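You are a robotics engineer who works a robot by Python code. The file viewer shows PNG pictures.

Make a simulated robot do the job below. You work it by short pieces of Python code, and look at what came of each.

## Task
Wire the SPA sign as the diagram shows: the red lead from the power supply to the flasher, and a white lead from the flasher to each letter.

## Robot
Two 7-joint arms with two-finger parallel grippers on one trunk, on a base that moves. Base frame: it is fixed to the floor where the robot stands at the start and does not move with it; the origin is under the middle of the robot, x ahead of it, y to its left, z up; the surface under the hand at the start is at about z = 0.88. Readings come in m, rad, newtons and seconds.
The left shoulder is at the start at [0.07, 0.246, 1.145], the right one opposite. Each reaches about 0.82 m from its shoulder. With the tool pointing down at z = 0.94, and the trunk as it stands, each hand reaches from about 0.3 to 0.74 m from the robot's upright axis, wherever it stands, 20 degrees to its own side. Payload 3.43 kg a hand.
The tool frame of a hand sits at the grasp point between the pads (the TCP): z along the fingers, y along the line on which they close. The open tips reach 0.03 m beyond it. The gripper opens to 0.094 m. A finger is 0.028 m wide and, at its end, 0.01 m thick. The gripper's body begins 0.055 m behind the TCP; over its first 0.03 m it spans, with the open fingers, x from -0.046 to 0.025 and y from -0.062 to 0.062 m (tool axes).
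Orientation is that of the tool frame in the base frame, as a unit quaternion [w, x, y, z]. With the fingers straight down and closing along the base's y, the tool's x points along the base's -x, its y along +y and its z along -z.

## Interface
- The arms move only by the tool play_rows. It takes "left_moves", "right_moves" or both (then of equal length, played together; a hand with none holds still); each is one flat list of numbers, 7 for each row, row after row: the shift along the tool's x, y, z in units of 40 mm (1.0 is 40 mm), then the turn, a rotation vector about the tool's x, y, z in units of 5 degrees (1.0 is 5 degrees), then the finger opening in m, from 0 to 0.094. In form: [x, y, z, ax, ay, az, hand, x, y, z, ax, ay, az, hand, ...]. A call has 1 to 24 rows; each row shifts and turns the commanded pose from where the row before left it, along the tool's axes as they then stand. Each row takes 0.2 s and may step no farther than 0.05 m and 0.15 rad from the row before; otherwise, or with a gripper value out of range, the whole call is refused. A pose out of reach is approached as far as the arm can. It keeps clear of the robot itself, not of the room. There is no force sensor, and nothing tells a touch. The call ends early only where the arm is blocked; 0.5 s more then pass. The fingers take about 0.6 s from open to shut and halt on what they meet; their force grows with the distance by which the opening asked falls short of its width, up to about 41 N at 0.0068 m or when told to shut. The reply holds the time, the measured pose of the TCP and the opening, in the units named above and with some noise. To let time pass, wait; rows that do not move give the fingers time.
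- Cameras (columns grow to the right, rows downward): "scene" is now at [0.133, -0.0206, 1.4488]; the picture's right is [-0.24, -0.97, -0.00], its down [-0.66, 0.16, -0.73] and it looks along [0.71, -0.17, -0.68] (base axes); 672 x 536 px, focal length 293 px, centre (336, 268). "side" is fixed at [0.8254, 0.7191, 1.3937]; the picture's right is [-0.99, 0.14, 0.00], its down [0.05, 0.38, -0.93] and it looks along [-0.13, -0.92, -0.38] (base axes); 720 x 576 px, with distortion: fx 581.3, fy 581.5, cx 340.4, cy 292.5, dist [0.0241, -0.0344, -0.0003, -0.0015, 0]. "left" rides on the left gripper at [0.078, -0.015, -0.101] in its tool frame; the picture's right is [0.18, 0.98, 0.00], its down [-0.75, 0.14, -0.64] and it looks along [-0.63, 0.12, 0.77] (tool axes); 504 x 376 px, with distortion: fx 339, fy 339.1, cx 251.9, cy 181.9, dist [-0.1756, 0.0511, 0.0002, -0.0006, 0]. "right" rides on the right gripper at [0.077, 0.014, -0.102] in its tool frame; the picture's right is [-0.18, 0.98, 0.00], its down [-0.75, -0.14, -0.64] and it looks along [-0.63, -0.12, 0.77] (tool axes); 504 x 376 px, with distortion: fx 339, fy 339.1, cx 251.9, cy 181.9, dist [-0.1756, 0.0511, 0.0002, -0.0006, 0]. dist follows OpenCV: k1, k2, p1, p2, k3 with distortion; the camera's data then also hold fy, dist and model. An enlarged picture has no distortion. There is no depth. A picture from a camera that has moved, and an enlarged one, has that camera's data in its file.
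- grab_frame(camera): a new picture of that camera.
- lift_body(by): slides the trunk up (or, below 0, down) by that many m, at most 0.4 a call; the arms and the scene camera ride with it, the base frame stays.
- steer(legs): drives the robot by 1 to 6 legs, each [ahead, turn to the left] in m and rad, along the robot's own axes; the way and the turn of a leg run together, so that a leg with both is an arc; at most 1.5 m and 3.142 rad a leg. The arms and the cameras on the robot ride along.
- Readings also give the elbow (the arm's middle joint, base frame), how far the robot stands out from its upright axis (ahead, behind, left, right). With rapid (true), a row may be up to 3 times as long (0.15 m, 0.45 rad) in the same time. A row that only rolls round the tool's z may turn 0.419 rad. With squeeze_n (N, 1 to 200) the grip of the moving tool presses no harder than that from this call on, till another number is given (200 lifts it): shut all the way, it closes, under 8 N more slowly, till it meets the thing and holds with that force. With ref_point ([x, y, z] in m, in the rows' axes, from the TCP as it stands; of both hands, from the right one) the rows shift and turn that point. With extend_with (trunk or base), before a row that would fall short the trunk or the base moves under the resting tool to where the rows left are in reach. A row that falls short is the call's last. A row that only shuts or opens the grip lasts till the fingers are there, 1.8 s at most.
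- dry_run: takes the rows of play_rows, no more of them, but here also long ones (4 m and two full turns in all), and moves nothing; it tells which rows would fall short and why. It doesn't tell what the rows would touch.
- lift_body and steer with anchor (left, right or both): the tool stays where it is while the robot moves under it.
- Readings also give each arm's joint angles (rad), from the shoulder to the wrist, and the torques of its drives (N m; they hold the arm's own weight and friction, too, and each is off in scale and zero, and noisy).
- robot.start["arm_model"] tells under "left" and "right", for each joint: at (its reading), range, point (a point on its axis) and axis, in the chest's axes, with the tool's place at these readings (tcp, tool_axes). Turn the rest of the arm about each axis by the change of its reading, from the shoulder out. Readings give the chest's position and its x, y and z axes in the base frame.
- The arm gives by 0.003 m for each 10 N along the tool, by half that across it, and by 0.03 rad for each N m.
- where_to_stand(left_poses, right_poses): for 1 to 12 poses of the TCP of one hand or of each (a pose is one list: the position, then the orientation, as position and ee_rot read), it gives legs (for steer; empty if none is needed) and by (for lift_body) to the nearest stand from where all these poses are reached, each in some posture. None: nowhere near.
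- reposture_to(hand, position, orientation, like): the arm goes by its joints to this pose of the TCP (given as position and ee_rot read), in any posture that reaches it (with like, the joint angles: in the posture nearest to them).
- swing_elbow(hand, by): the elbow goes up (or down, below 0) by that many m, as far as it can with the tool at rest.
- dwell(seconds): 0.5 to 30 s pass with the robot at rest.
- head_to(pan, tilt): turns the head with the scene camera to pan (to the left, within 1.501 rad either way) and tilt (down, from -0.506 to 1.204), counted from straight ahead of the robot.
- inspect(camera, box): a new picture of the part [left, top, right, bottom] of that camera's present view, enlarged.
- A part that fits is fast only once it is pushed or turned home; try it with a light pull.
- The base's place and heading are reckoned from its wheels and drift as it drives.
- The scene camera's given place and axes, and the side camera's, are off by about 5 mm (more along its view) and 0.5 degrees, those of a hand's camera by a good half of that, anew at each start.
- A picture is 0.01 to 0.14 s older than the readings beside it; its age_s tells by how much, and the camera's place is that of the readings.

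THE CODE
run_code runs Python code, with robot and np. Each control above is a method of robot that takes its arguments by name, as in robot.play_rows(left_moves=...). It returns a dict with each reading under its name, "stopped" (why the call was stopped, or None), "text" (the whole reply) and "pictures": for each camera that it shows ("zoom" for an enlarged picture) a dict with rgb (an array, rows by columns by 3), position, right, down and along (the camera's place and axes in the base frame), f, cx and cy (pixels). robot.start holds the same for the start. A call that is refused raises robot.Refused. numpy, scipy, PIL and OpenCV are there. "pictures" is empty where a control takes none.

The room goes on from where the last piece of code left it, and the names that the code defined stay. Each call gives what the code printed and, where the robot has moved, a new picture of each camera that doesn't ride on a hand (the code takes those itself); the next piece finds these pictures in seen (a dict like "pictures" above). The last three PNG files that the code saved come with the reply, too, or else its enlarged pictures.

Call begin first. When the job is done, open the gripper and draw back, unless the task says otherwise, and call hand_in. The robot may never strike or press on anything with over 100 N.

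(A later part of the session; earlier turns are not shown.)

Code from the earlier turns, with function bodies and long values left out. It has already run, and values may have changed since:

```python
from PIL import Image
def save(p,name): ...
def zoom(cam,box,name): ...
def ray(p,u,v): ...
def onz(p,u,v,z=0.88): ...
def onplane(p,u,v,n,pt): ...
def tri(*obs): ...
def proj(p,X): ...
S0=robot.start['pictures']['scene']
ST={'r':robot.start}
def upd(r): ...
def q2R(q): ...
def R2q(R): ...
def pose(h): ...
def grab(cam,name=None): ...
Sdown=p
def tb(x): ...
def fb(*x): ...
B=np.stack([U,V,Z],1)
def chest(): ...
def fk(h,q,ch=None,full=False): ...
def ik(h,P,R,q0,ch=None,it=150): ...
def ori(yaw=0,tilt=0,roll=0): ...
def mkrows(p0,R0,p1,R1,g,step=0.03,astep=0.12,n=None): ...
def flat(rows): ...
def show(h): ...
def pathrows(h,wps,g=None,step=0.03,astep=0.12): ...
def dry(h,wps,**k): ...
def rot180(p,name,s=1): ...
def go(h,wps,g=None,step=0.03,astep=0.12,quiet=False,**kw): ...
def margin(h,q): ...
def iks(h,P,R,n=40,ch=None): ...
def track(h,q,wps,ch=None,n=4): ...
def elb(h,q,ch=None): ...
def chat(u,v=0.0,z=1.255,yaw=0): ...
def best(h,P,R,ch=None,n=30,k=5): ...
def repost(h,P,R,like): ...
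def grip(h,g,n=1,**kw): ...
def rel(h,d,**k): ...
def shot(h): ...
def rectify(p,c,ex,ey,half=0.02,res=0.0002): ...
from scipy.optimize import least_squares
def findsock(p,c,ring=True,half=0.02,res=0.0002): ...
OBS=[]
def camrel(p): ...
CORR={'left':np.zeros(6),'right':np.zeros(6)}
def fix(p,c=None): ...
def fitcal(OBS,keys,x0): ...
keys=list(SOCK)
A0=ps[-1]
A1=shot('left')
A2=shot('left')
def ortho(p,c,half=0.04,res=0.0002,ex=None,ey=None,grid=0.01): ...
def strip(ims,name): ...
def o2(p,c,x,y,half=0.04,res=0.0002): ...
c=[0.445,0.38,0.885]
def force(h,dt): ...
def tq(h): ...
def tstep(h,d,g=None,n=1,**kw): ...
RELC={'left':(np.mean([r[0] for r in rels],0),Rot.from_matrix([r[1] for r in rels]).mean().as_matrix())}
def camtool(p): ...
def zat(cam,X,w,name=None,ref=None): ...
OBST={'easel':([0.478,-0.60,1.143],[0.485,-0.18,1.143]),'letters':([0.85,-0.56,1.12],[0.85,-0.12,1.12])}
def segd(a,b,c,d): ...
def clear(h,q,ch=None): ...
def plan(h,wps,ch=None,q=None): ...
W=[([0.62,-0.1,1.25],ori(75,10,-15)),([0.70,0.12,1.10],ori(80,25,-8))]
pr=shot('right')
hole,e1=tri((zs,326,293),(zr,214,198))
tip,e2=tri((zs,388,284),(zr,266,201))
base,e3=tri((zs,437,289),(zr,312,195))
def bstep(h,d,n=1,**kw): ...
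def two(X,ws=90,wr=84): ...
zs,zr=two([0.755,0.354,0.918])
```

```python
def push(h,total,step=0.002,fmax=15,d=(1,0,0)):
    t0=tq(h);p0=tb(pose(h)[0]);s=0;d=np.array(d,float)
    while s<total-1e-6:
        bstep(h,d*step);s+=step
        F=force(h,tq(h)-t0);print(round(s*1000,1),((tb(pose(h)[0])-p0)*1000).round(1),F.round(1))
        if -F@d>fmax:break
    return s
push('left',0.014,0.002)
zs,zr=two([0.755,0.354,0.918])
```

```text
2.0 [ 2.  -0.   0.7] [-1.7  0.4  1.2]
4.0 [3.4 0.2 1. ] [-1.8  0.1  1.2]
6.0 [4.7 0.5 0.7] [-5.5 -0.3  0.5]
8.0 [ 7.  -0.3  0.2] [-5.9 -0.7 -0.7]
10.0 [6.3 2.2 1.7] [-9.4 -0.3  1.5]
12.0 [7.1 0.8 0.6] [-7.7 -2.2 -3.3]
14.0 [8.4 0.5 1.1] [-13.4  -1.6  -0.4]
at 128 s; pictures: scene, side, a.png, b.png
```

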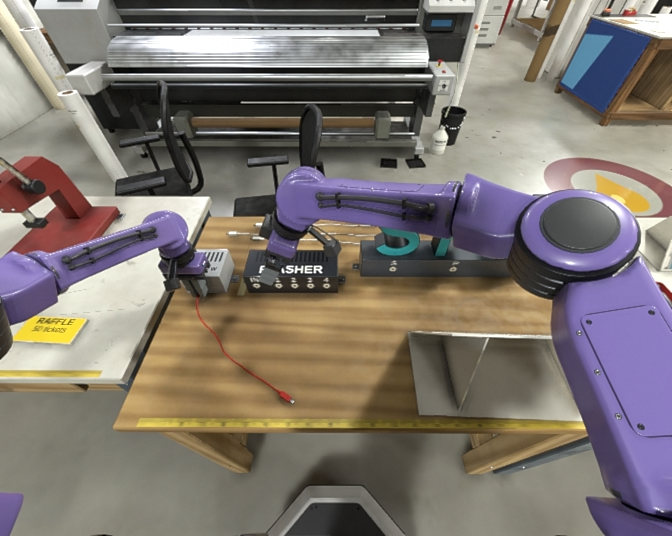

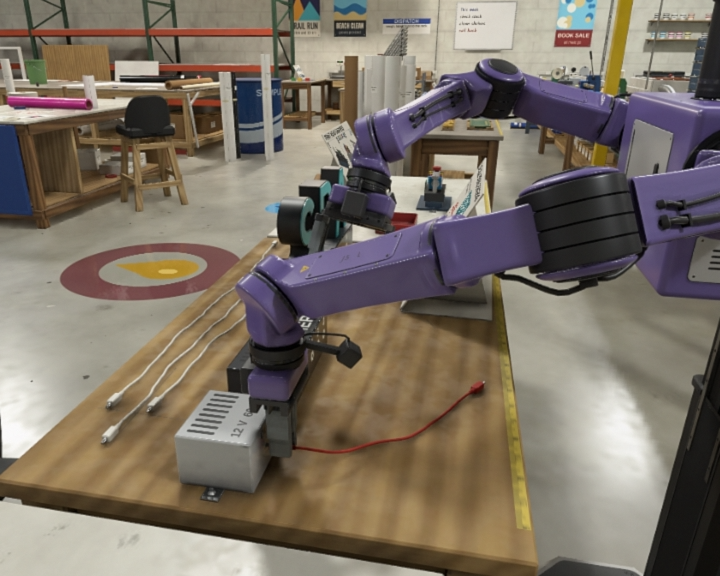

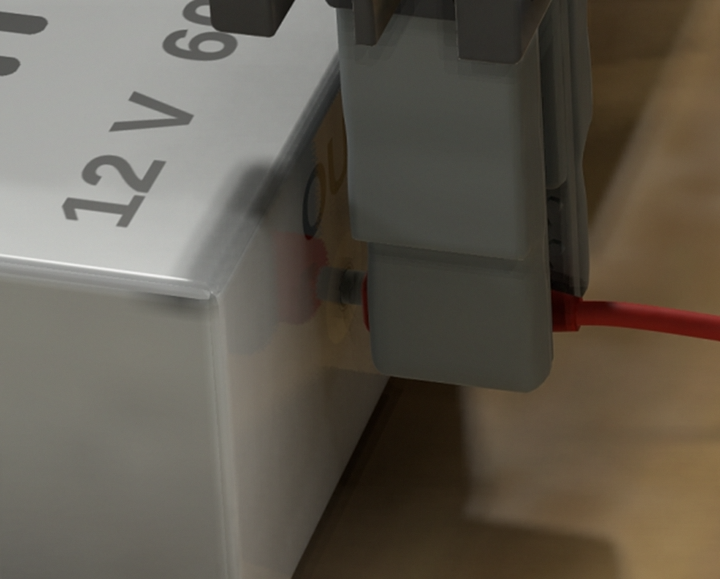

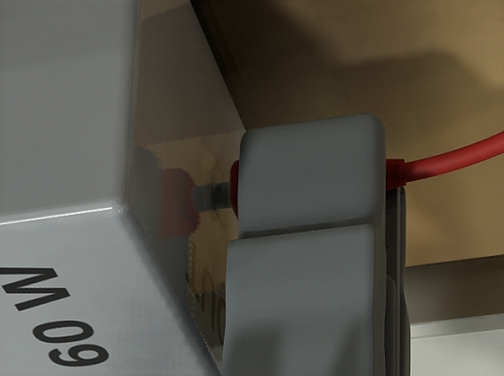

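```python
show('left')
push('left',0.006,0.0015,fmax=14)
show('left')
zs,zr=two([0.755,0.354,0.918])
```

```text
left uvz [0.7378 0.3551 0.9419] z-axis [-0.0105  0.0023 -0.9999] y-axis [0.0085 1.     0.0022] w 0.0106 
   q [1.618, 0.761, 1.086, 1.134, -0.932, -1.408, 0.716] elbow [0.4373 0.4247 1.2531] stop None
1.5 [3.3 0.9 0.3] [ 3.7  0.  -1.4]
3.0 [ 3.7 -0.1 -0.8] [0.4 0.1 0.6]
4.5 [ 3.7 -0.1 -0.7] [-1.7 -0.4 -0.2]
6.0 [ 3.8 -0.  -0.7] [-4.5 -0.   0.4]
left uvz [0.7416 0.355  0.9412] z-axis [-0.0125  0.0019 -0.9999] y-axis [0.0065 1.     0.0019] w 0.0106 
   q [1.609, 0.74, 1.089, 1.1, -0.918, -1.415, 0.702] elbow [0.439  0.4209 1.2509] stop None
at 130 s; pictures: scene, side, a.png, b.png
```

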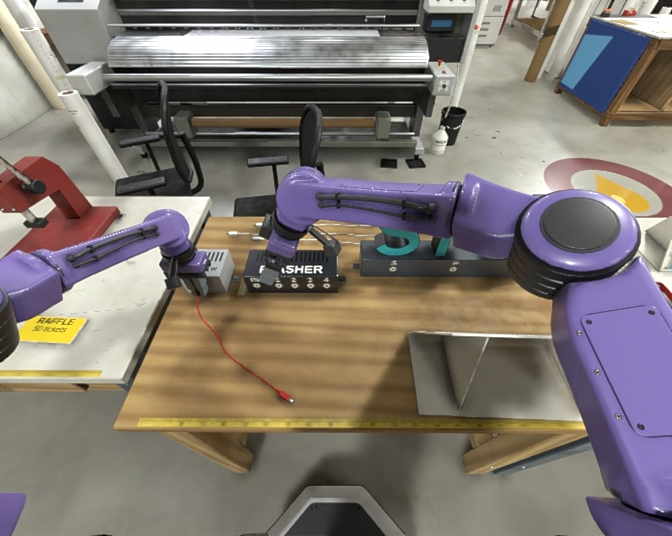

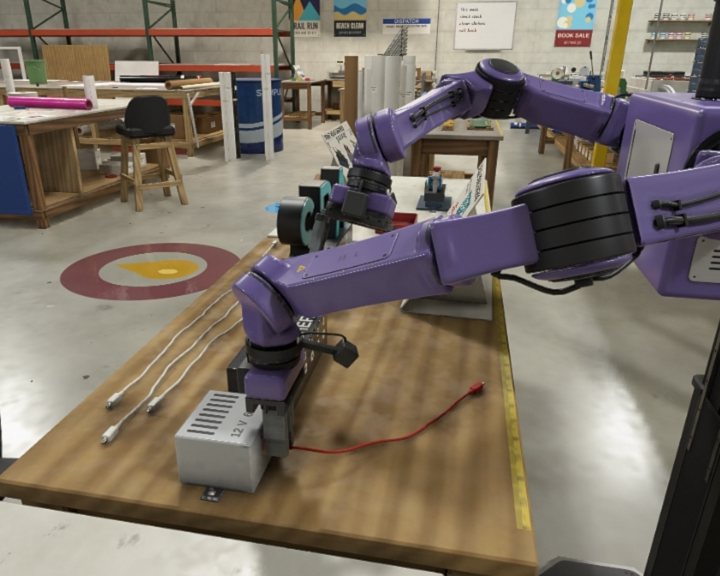

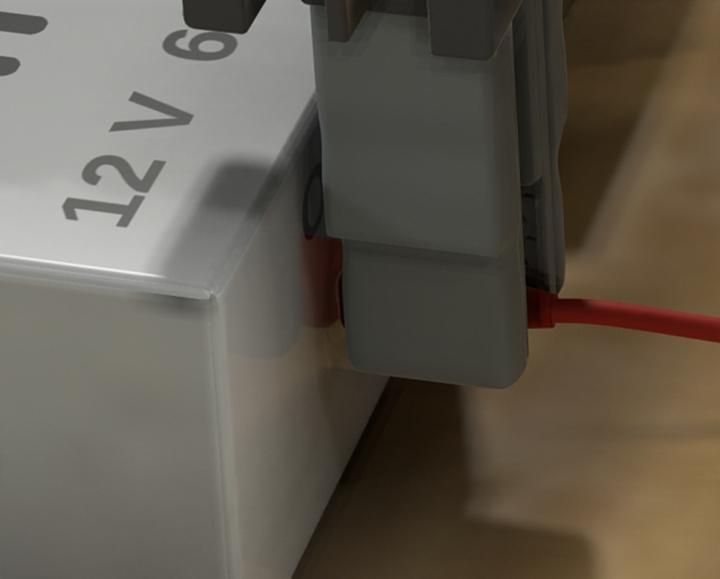

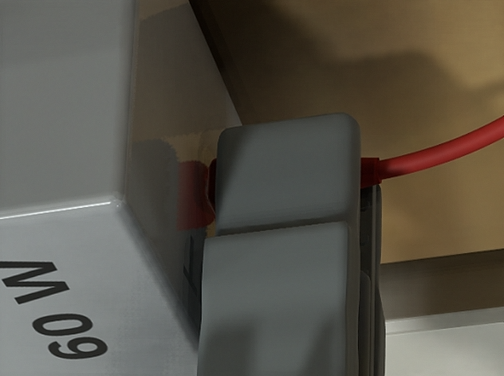

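```python
push('left',0.0095,0.0019,fmax=30,d=(-1,0,0))
zs=zat('side',[0.755,0.354,0.918],90,'c.png')
bstep('left',[0.0017,0,0]);show('left')
grip('left',0.03)
rel('left',[-0.01,0,0.07],step=0.015)
zs,zr=two([0.755,0.354,0.918])
```

```text
1.9 [0.  0.  0.1] [ 2.7 -1.8 -4. ]
3.8 [-0.1 -0.  -0.1] [ 8.9  0.1 -2.7]
5.7 [-0.2 -0.1 -0.2] [14.   0.6 -3.3]
7.6 [-0.2  0.  -0.2] [16.5  0.2 -3.1]
9.5 [-0.3 -0.  -0.3] [22.2  0.8 -3.5]
left uvz [0.7413 0.355  0.9409] z-axis [ 0.002   0.0003 -1.    ] y-axis [0.0065 1.     0.0003] w 0.0106 
   q [1.623, 0.764, 1.08, 1.143, -0.941, -1.389, 0.714] elbow [0.4381 0.4262 1.2535] stop None
left width 0.0299 None
left uvz [0.729  0.3566 1.0112] z-axis [ 0.002   0.0003 -1.    ] y-axis [0.0065 1.     0.0003] w 0.0299 
   q [1.785, 0.852, 1.075, 1.292, -0.887, -1.539, 0.82] elbow [0.4186 0.446  1.2855] stop None
at 135 s; pictures: scene, side, c.png, a.png, b.png
```

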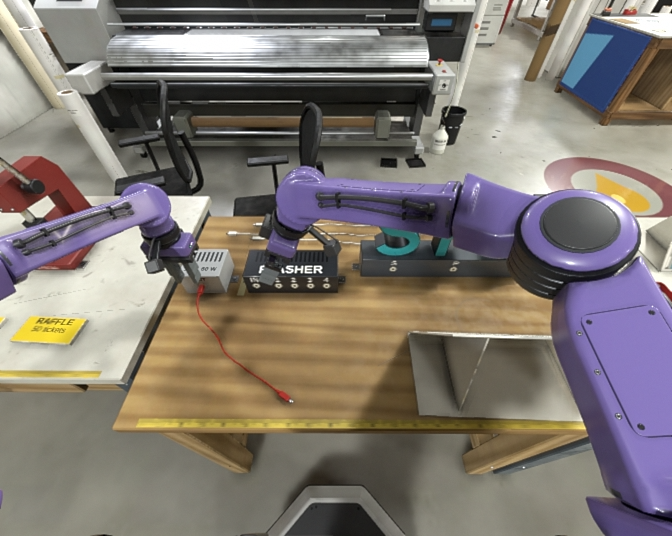

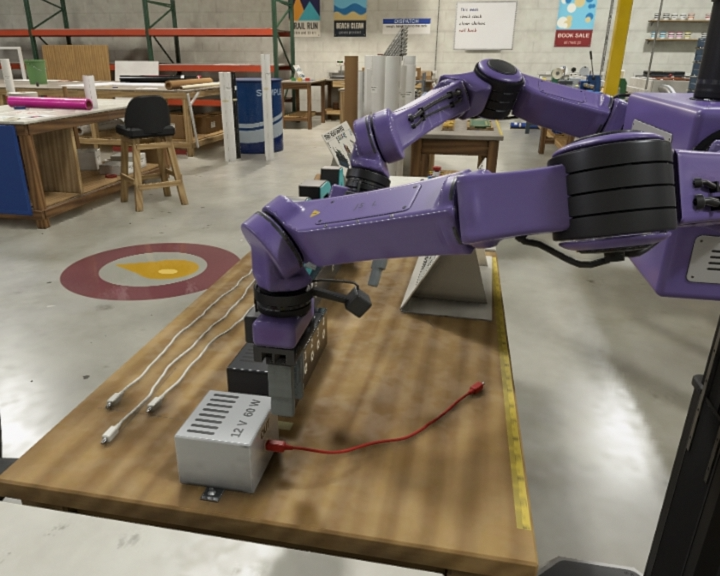

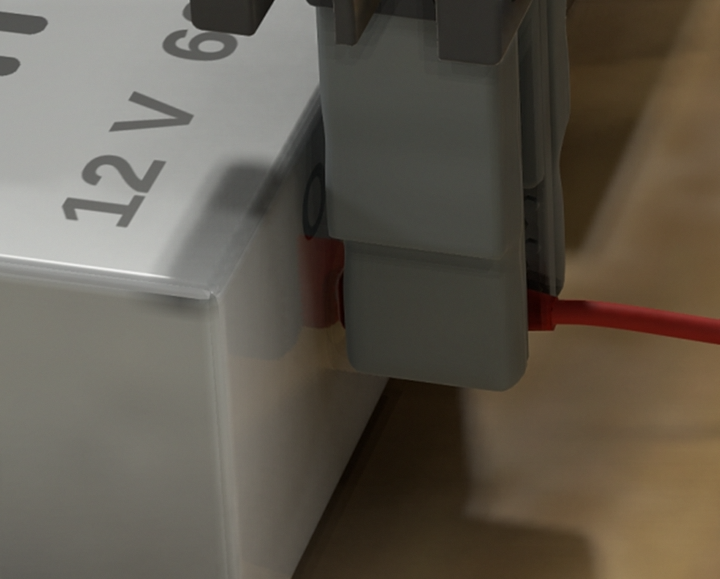

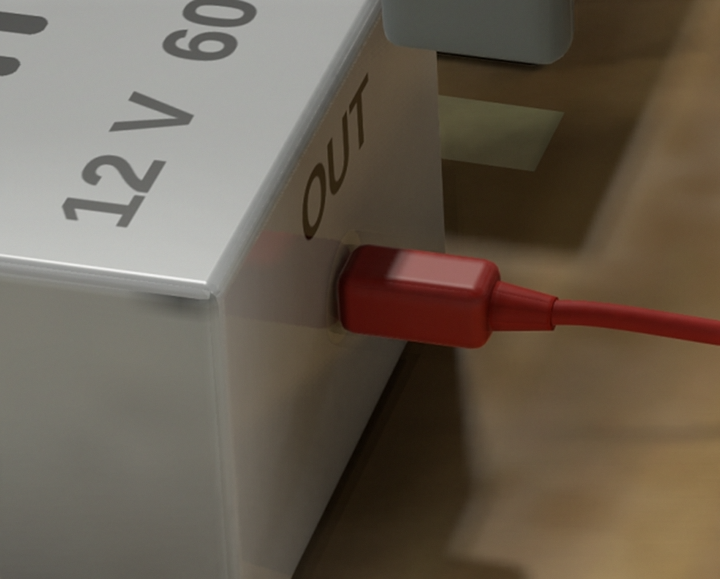

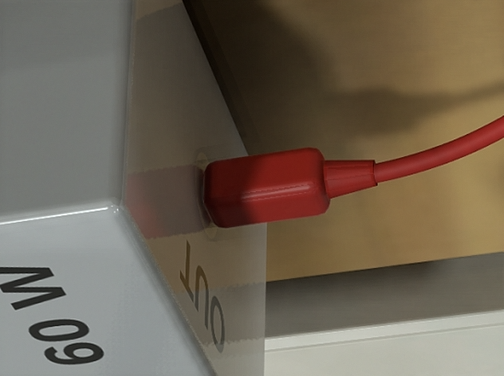

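```python
TP=[(p,*o2(p,c,*uv)[1:]) for p,uv in zip((A0,A1,A2),[(95,219),(102,212),(97,218)])]
def f(x):
    r=[]
    for p,k,uv in OBS:
        i=keys.index(k);pp=fix(p,x[:6]);X=fb(x[6]+x[7]*(x[8+i]-0.2),x[8+i],x[14])
        r+=list((proj(pp,X)-uv)*np.linalg.norm(X-pp['position'])/339/0.0005)
    for p,u,v in TP:
        pp=fix(p,x[:6]);X=fb(x[15],x[16],0.8802);r+=list((proj(pp,X)-[u,v])*np.linalg.norm(X-pp['position'])/339/0.0005)
    return np.r_[r,x[:3]/0.003,x[3:6]/0.005,(x[14]-0.9165)/0.0004]
s=least_squares(f,np.r_[CORR['left'],0.76,0,[0.354,0.209,0.149,0.106,0.063,0.02],0.917,0.44,0.40],x_scale=0.001)
print(s.x,np.sqrt(np.mean(s.fun**2))*0.5);CORR['left']=s.x[:6].copy()
def sgo(h,W,minc=0.10,**k):
    qs,e=track(h,np.array(ST['r'][h+'_joint angles']),W,None,n=4)
    cl=min(min(clear(h,x).values()) for x in qs)
    if cl<minc or e>0.002: print('not run: clearance',cl,'err',e);return False
    ok=go(h,W,**k);print('   clear',clear(h,ST['r'][h+'_joint angles']));return ok
sgo('right',[([0.70,-0.02,1.15],ori(80,20,-8))])
sc=grab('scene');zh=zat('scene',[0.49,0.08,0.887],112,'a.png',sc)
save(dict(rgb=ortho(zh,[0.49,0.08,0.887],0.05)),'b.png')
```

```text
[-0.0045  0.0001 -0.0017 -0.0043  0.0062 -0.0002  0.7605  0.0063  0.3542  0.2091  0.1486  0.1061  0.0643  0.0204  0.9171  0.4414  0.4011] 0.44345659461834386
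right uvz [ 0.699  -0.0194  1.1482] z-axis [ 0.185   0.316  -0.9306] y-axis [-0.9754  0.1744 -0.1347] w 0.0941 
   q [2.046, 0.424, 1.162, 1.532, -0.768, -1.211, -0.115] elbow [ 0.4576 -0.3406  1.3711] stop None
   clear {'easel': np.float64(0.204), 'letters': np.float64(0.201)}
at 137 s; pictures: scene, side, a.png, b.png
```

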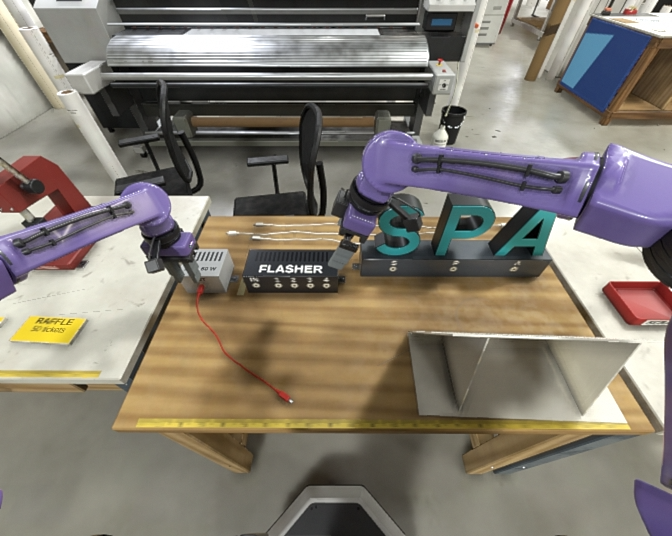

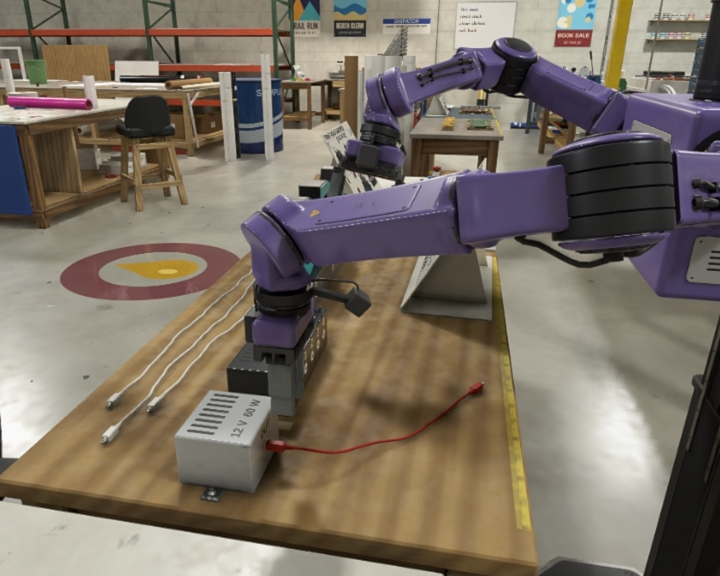

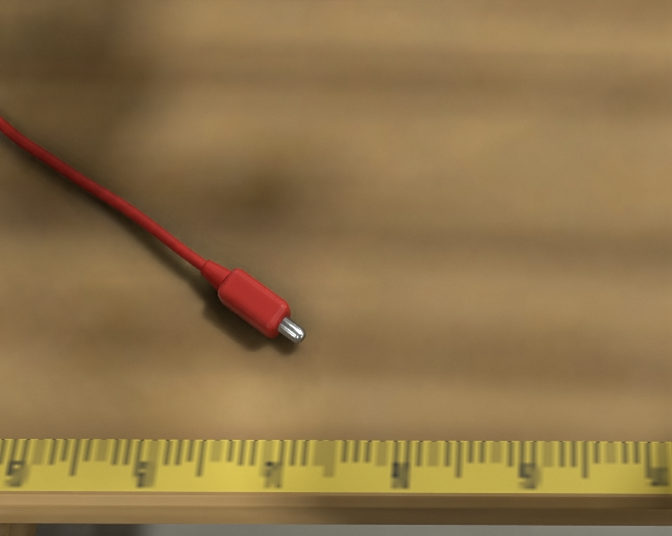

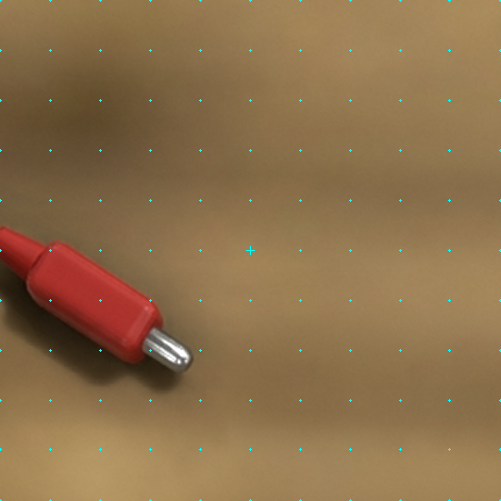

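```python
def dirv(yaw): return np.array([np.cos(np.radians(yaw)),np.sin(np.radians(yaw)),0])
def yawof(a,b): d=np.array(a)-b;return np.degrees(np.arctan2(d[1],d[0]))
ZP=0.8865
def look(h,tip,yaw,name='a.png',w=130):
    upd(robot.dwell(seconds=0.5));ref=shot(h)
    c=np.array([tip[0],tip[1],ZP])-0.02*dirv(yaw)
    z=zat(h,c,w,None,fix(ref));z['c']=c;z['yaw']=yaw
    im=ortho(z,c,0.04,0.000125,ex=fb(dirv(yaw-90)),ey=-fb(dirv(yaw)))
    Image.fromarray(im).save(name);return z
def lp(z,x,y):
    return z['c']+dirv(z['yaw']-90)*(x*0.000125-0.04)-dirv(z['yaw'])*(y*0.000125-0.04)
tip=np.array([0.4676,0.0918,ZP]);yaw=-123.4
T=tip-0.0285*dirv(yaw)
W=[([0.62,0.25,1.01],ori(-50)),([0.52,0.14,0.99],ori(-110)),([T[0],T[1],0.945],ori(yaw))]
plan('left',W);dry('left',W)
sgo('left',W,g=0.04)
lk=look('left',tip,yaw)
```

```text
err 0.0 margin 0.27 clear {'easel': np.float64(0.296), 'letters': np.float64(0.419)} end q [ 1.6   0.77  1.15  2.24 -1.38 -1.48 -0.22] elbow [0.43 0.43 1.25]
every row is in reach
left uvz [0.4832 0.116  0.946 ] z-axis [-0.0053  0.0035 -1.    ] y-axis [ 0.8341 -0.5515 -0.0063] w 0.0399 
   q [1.639, 0.773, 1.14, 2.253, -1.349, -1.482, -0.22] elbow [0.4354 0.4291 1.2488] stop None
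   clear {'easel': np.float64(0.295), 'letters': np.float64(0.434)}
at 142 s; pictures: scene, side, a.png
```

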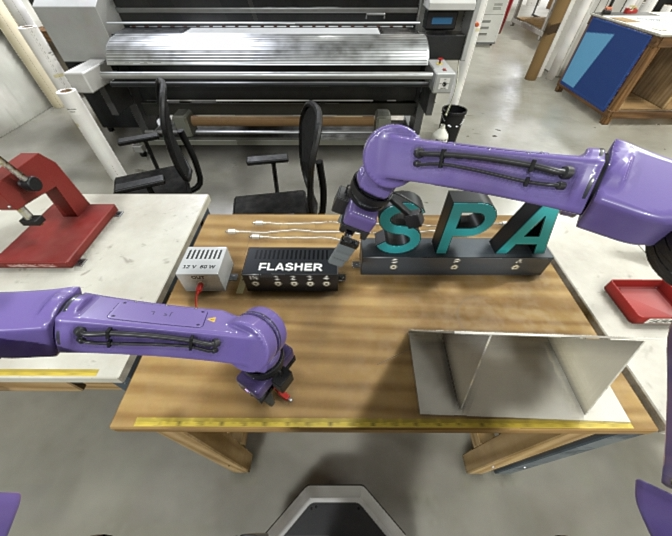

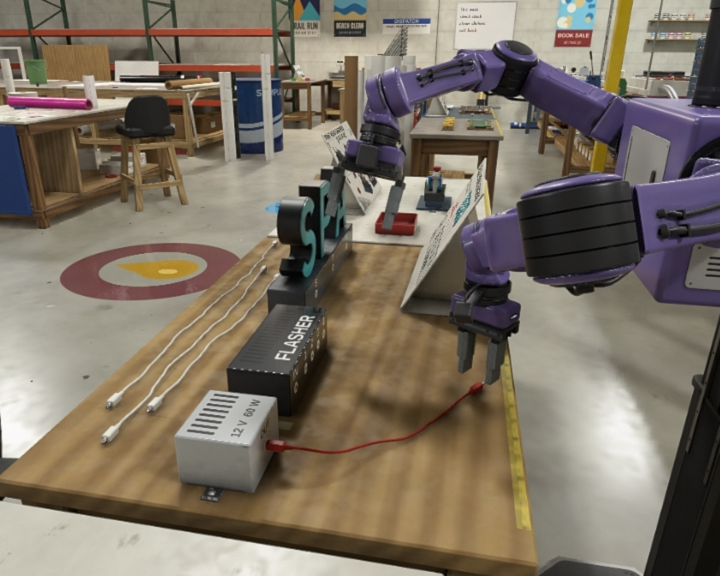

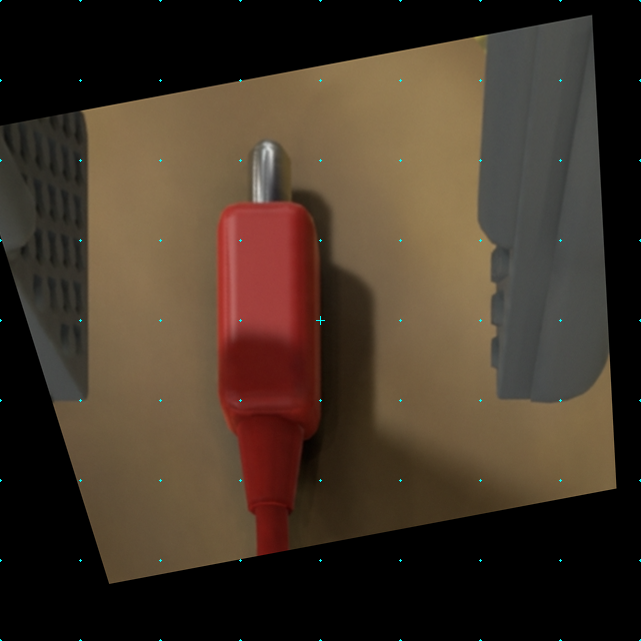

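```python
def settle(h,P,R,g=None,step=0.008):
    go(h,[(P,R)],g=g,step=step,astep=0.06,quiet=True)
    upd(robot.dwell(seconds=0.5))
    p=tb(pose(h)[0])
    if h in RELC: p=0.5*(p+tb(camtool(shot(h))[0]))
    e=np.array(P)-p
    if np.linalg.norm(e)>0.0012: bstep(h,e)
    show(h)
def pick(h,tip,yaw,back=0.029,z=0.9113,g=0.032):
    T=tip-back*dirv(yaw)
    settle(h,[T[0],T[1],0.928],ori(yaw),g=g)
    bstep(h,[0,0,z-0.928],n=4);show(h)
tip=lp(lk,269,141);yaw=yawof(tip,lp(lk,271,510));print(tip,yaw)
pick('left',tip,yaw)
lk=look('left',tip,yaw,'a.png',150)
grip('left',0.017);grip('left',0.0)
rel('left',[0.015,0.0,0.04],step=0.01)
z=robot.inspect(camera='left',box=[190,70,310,200])['pictures']['zoom'];save(z,'b.png')
```

```text
[0.4716 0.0863 0.8865] -123.0894568104941
left uvz [0.4866 0.111  0.9268] z-axis [ 0.0035  0.0053 -1.    ] y-axis [ 0.8362 -0.5484  0.    ] w 0.0318 
   q [1.585, 0.73, 1.115, 2.201, -1.431, -1.435, -0.216] elbow [0.445  0.4166 1.242 ] stop None
left uvz [0.4879 0.112  0.9109] z-axis [ 0.0035  0.0053 -1.    ] y-axis [ 0.8362 -0.5484  0.    ] w 0.0318 
   q [1.557, 0.717, 1.096, 2.176, -1.477, -1.403, -0.225] elbow [0.4443 0.4158 1.2362] stop None
left width 0.0164 None
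left width 0.0108 None
left uvz [0.5014 0.112  0.9504] z-axis [ 0.0031  0.0025 -1.    ] y-axis [ 0.8362 -0.5484  0.0013] w 0.0108 
   q [1.632, 0.74, 1.148, 2.187, -1.34, -1.468, -0.255] elbow [0.4381 0.4202 1.2584] stop None
at 149 s; pictures: scene, side, a.png, b.png
```

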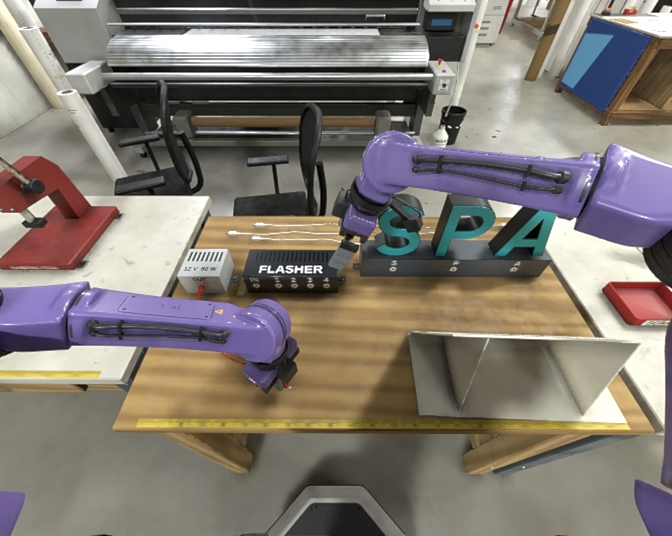

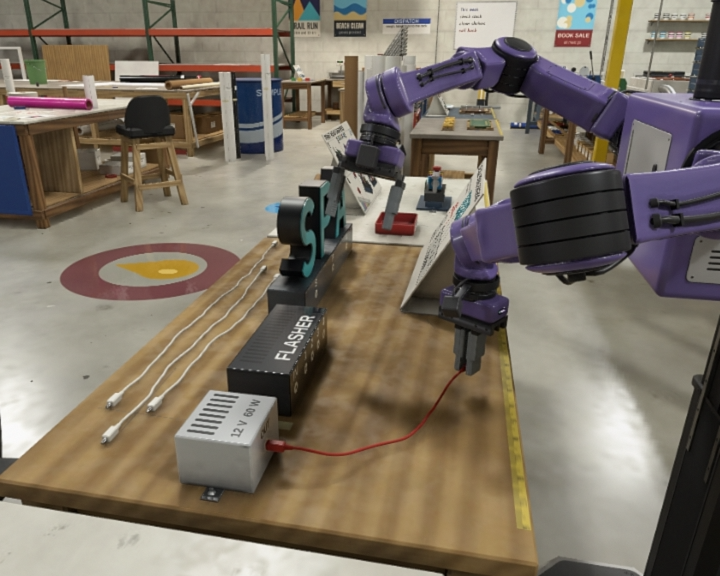

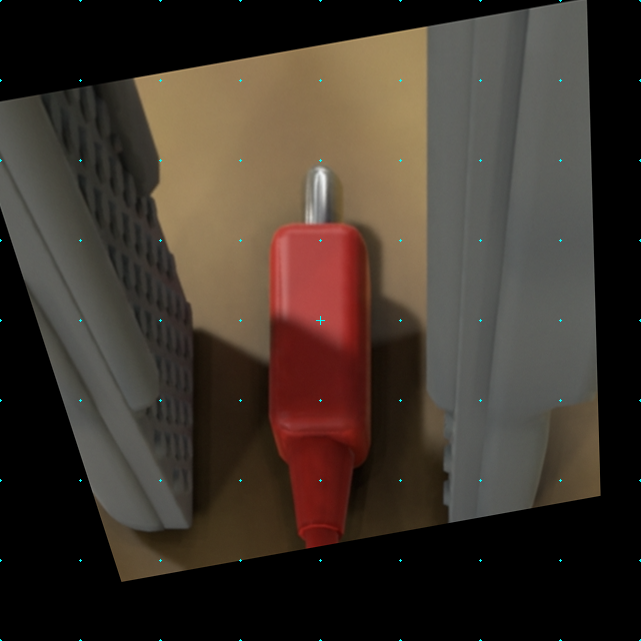

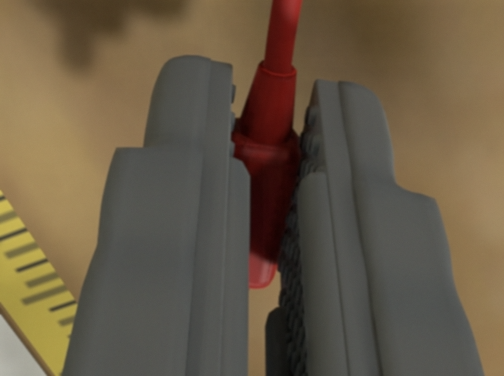

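```python
sgo('left',[([0.56,0.12,0.955],ori(-80)),([0.64,0.17,0.955],ori(-30)),([0.705,0.2095,0.945],ori(0))],step=0.015,astep=0.08)
settle('left',[0.7275,0.2095,0.941],ori(0))
upd(robot.dwell(seconds=0.5))
zs,zr=two([0.755,0.209,0.918])
```

```text
left uvz [0.7047 0.21   0.9448] z-axis [ 0.0003 -0.002  -1.    ] y-axis [-0.0057  1.     -0.002 ] w 0.0108 
   q [1.707, 0.63, 1.04, 1.435, -1.004, -1.349, 1.124] elbow [0.4604 0.396  1.2667] stop None
   clear {'easel': np.float64(0.422), 'letters': np.float64(0.362)}
left uvz [0.7267 0.209  0.9408] z-axis [-0.0033 -0.0046 -1.    ] y-axis [ 0.0026  1.     -0.0046] w 0.0108 
   q [1.656, 0.555, 1.056, 1.283, -0.965, -1.353, 1.042] elbow [0.4696 0.3747 1.2636] stop None
at 158 s; pictures: scene, side, a.png, b.png
```

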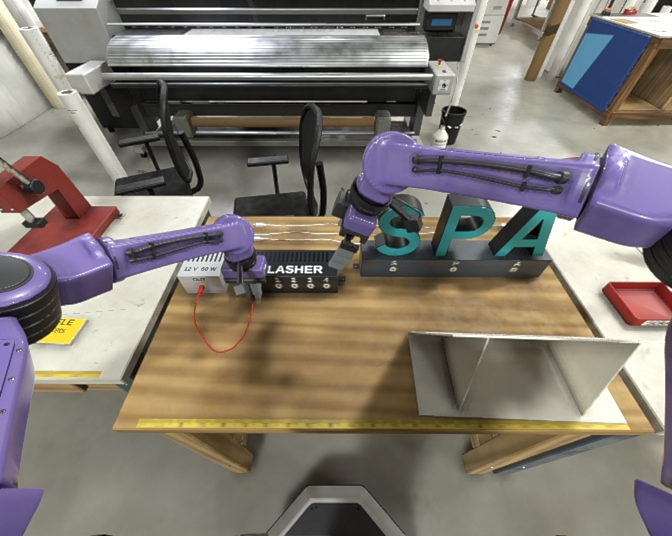

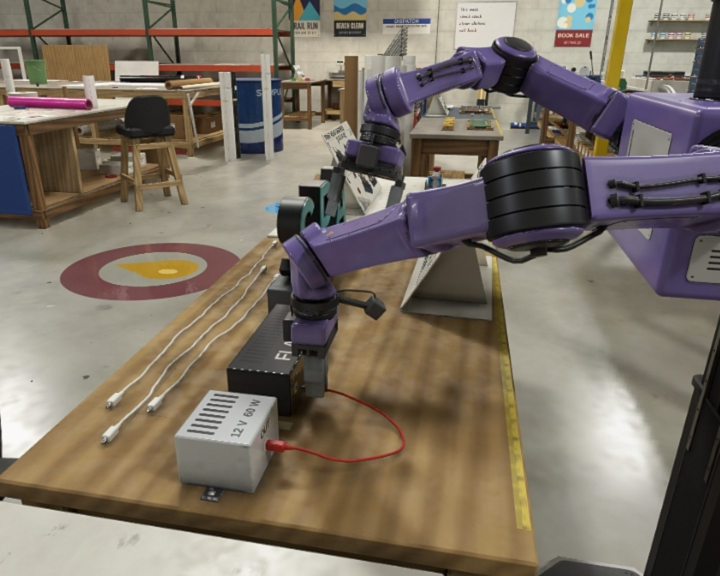

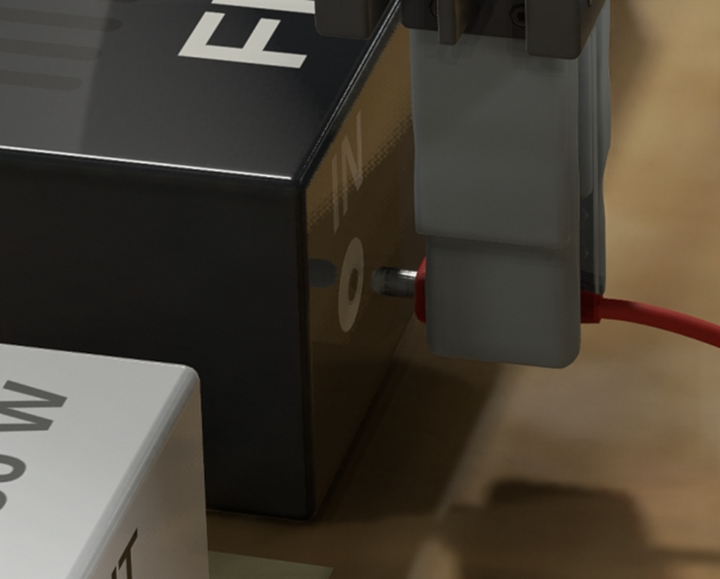

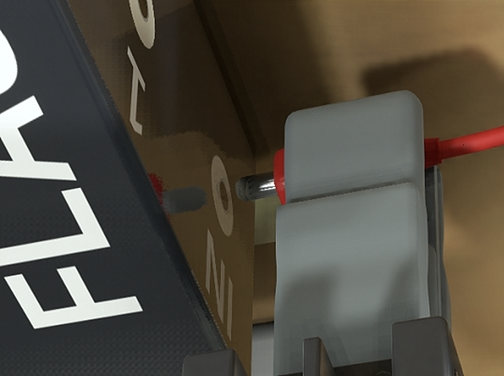

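```python
def off(za,zb,hole,tip,base=None):
    za=fix(za) if 'h' in za else za;zb=fix(zb) if 'h' in zb else zb
    Hh,e1=tri((za,*hole[0]),(zb,*hole[1]));T,e2=tri((za,*tip[0]),(zb,*tip[1]))
    d=tb(Hh-T);print('hole',tb(Hh),'hole-tip mm',(d*1000).round(1),e1,e2)
    if base: Bs,e=tri((za,*base[0]),(zb,*base[1]));print('axis',tb(T-Bs)/np.linalg.norm(T-Bs))
    return d
d=off(zs,zr,[(352,284),(222,195)],[(372,279),(235,189)],[(418,284),(276,184)])
bstep('left',[d[0]-0.002,d[1],d[2]]);upd(robot.dwell(seconds=0.5));show('left')
zs,zr=two([0.755,0.209,0.918])
```

```text
hole [0.7599 0.2065 0.9182] hole-tip mm [ 3.5  1.7 -0.5] [0.0016 0.0016] [0.0016 0.0016]
axis [ 0.9979 -0.0564 -0.0322]
left uvz [0.7285 0.211  0.9407] z-axis [-0.0033 -0.0046 -1.    ] y-axis [ 0.0026  1.     -0.0046] w 0.0108 
   q [1.656, 0.555, 1.056, 1.276, -0.963, -1.354, 1.035] elbow [0.4704 0.3781 1.2613] stop None
at 159 s; pictures: scene, side, a.png, b.png
```

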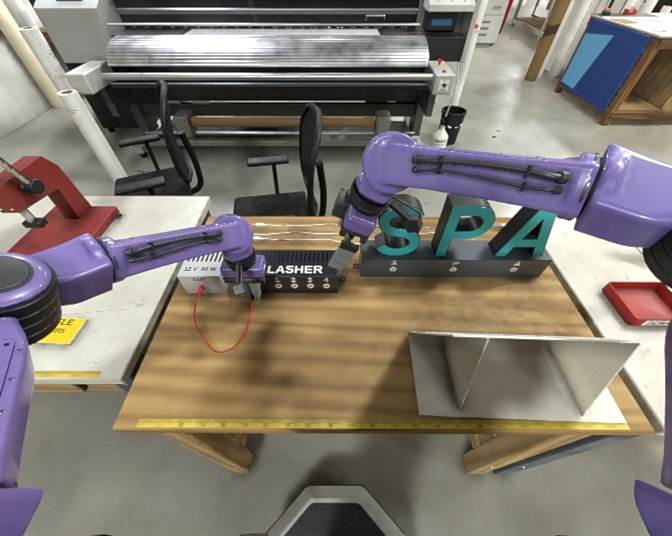

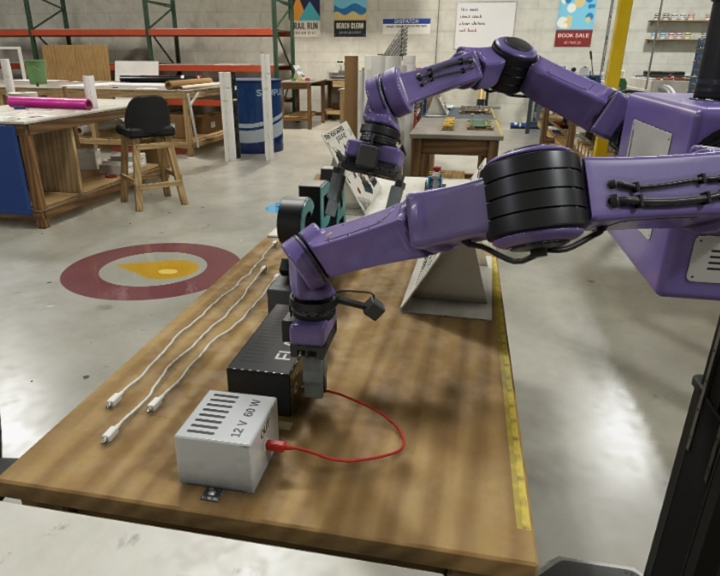

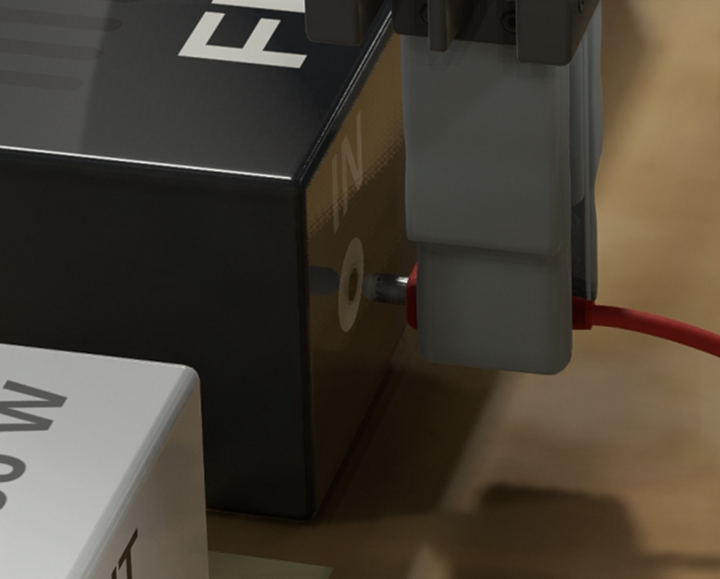

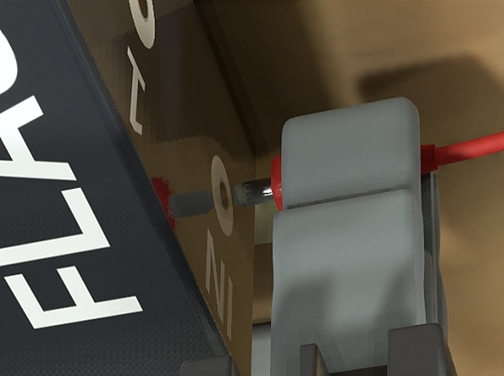

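```python
sp=push('left',0.019,0.0019,fmax=22)
show('left')
zs,zr=two([0.755,0.209,0.918])
```

```text
1.9 [ 2.9 -0.7 -0.7] [-0.4 -0.9  0.6]
3.8 [ 4.6  0.1 -0.4] [-3.7 -1.5  0.3]
5.7 [ 5.4 -0.2 -0.3] [-5.9 -2.2  0.6]
7.6 [ 6.8 -0.1 -0.2] [-8.3 -2.5 -0.1]
9.5 [ 7.1 -1.2  0.2] [-10.6  -1.7   1.5]
11.4 [ 8.9 -0.6 -0.7] [-12.   -1.4   0.3]
13.3 [11.5 -1.1 -0.3] [-9.  -1.9 -1. ]
15.2 [12.2 -1.3 -0.1] [-11.5  -1.6   0.8]
17.1 [12.5 -1.3  0. ] [-14.3  -2.3   0.5]
19.0 [12.7 -1.3  0.1] [-19.5  -1.3   2.3]
left uvz [0.7412 0.2097 0.9408] z-axis [-0.0177 -0.003  -0.9998] y-axis [ 0.0065  1.     -0.0031] w 0.0108 
   q [1.628, 0.501, 1.068, 1.159, -0.908, -1.389, 0.979] elbow [0.4713 0.3615 1.2536] stop None
at 164 s; pictures: scene, side, a.png, b.png
```

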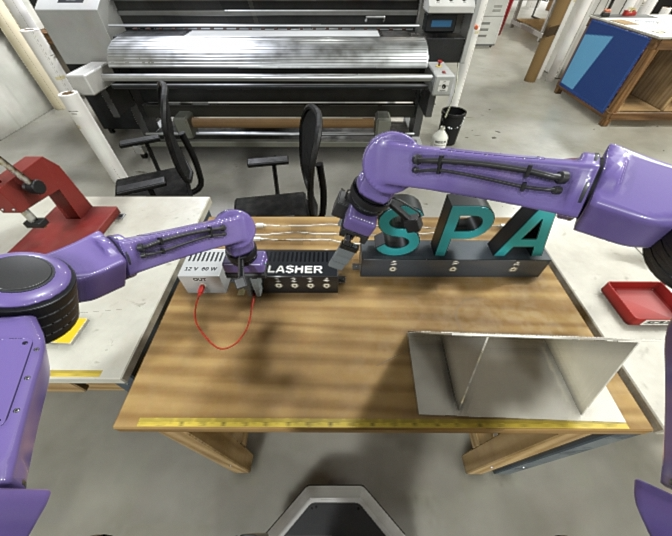

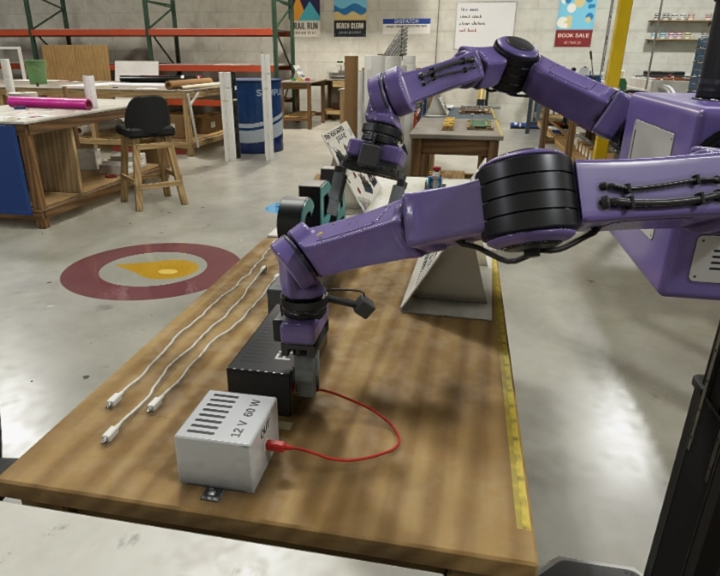

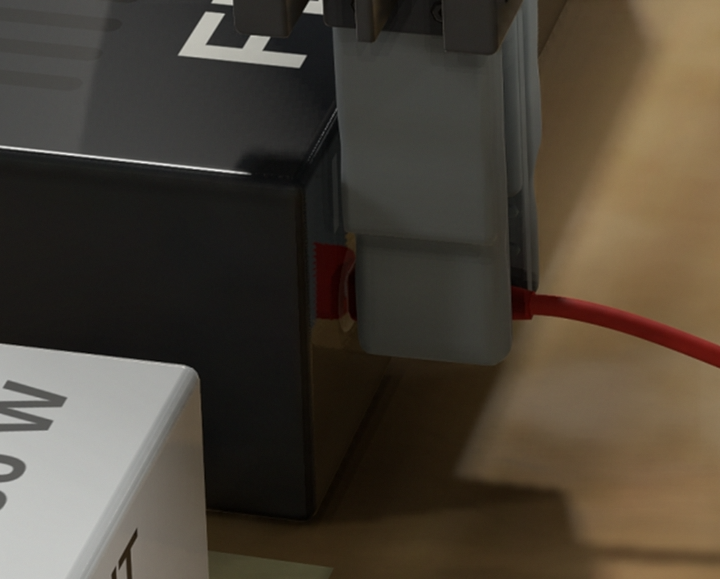

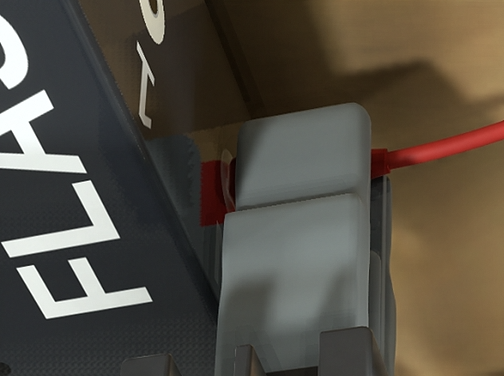

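```python
def finish(h,back,g=0.028,up=(-0.01,0,0.07)):
    push(h,back,back/4,fmax=40,d=(-1,0,0))
    bstep(h,[0.0017,0,0]);show(h)
    grip(h,g)
    rel(h,up,step=0.015)
finish('left',0.0092)
zs=zat('side',[0.74,0.28,0.918],160,'a.png')
Image.fromarray(np.concatenate([Sdown['rgb'][200:320,160:540],S0['rgb'][360:480,180:560]],0)).resize((1140,720),Image.BICUBIC).save('b.png')
for ur in(0.24,0.27,0.30):
  for lean in(0,10,20,30):
    out=[]
    for P in([0.974,0.243],[0.999,0.325],[1.042,0.243]):
        R=ori(90,0,-lean);T=fb(P[0],P[1],ZP)-0.0245*R[:,2]
        q,e=ik('left',T,R,[1.6,0.4,1.1,0.8,-0.9,-1.4,2.2],chat(ur));out.append((round(e,3),round(q[3],2)))
    print(ur,lean,[(float(a),float(b)) for a,b in out])
```

```text
2.3 [-0.1 -0.  -0.1] [ 5.6 -1.4 -3.1]
4.6 [-0.2 -0.1 -0.1] [11.1 -1.3 -4. ]
6.9 [-0.3 -0.  -0.2] [16.2 -1.9 -4.2]
9.2 [-0.5  0.  -0.4] [22.8 -2.2 -4.9]
left uvz [0.7406 0.2097 0.9404] z-axis [-0.0036 -0.0026 -1.    ] y-axis [ 0.0045  1.     -0.0027] w 0.0108 
   q [1.644, 0.52, 1.056, 1.203, -0.93, -1.361, 0.993] elbow [0.4735 0.3676 1.2584] stop None
left width 0.0277 None
left uvz [0.7313 0.2101 1.0107] z-axis [-0.0009 -0.0063 -1.    ] y-axis [-0.0057  1.     -0.0062] w 0.0277 
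   q [1.799, 0.592, 1.066, 1.34, -0.85, -1.492, 1.093] elbow [0.4581 0.3836 1.2969] stop None
0.24 0 [(0.06, 0.31), (0.092, 0.31), (0.131, 0.31)]
0.24 10 [(0.024, 0.31), (0.057, 0.31), (0.099, 0.31)]
0.24 20 [(0.0, 0.6), (0.022, 0.31), (0.067, 0.31)]
0.24 30 [(0.0, 0.92), (0.0, 0.58), (0.036, 0.36)]
0.27 0 [(0.029, 0.31), (0.06, 0.31), (0.1, 0.31)]
0.27 10 [(0.0, 0.54), (0.024, 0.31), (0.066, 0.31)]
0.27 20 [(0.0, 0.93), (0.0, 0.59), (0.031, 0.31)]
0.27 30 [(0.0, 1.14), (0.0, 0.91), (0.0, 0.43)]
0.3 0 [(0.0, 0.4), (0.029, 0.31), (0.069, 0.31)]
0.3 10 [(0.0, 0.9), (0.0, 0.54), (0.033, 0.31)]
0.3 20 [(0.0, 1.15), (0.0, 0.92), (0.0, 0.45)]
0.3 30 [(0.0, 1.32), (0.0, 1.14), (0.0, 0.84)]
at 169 s; pictures: scene, side, a.png, b.png
```

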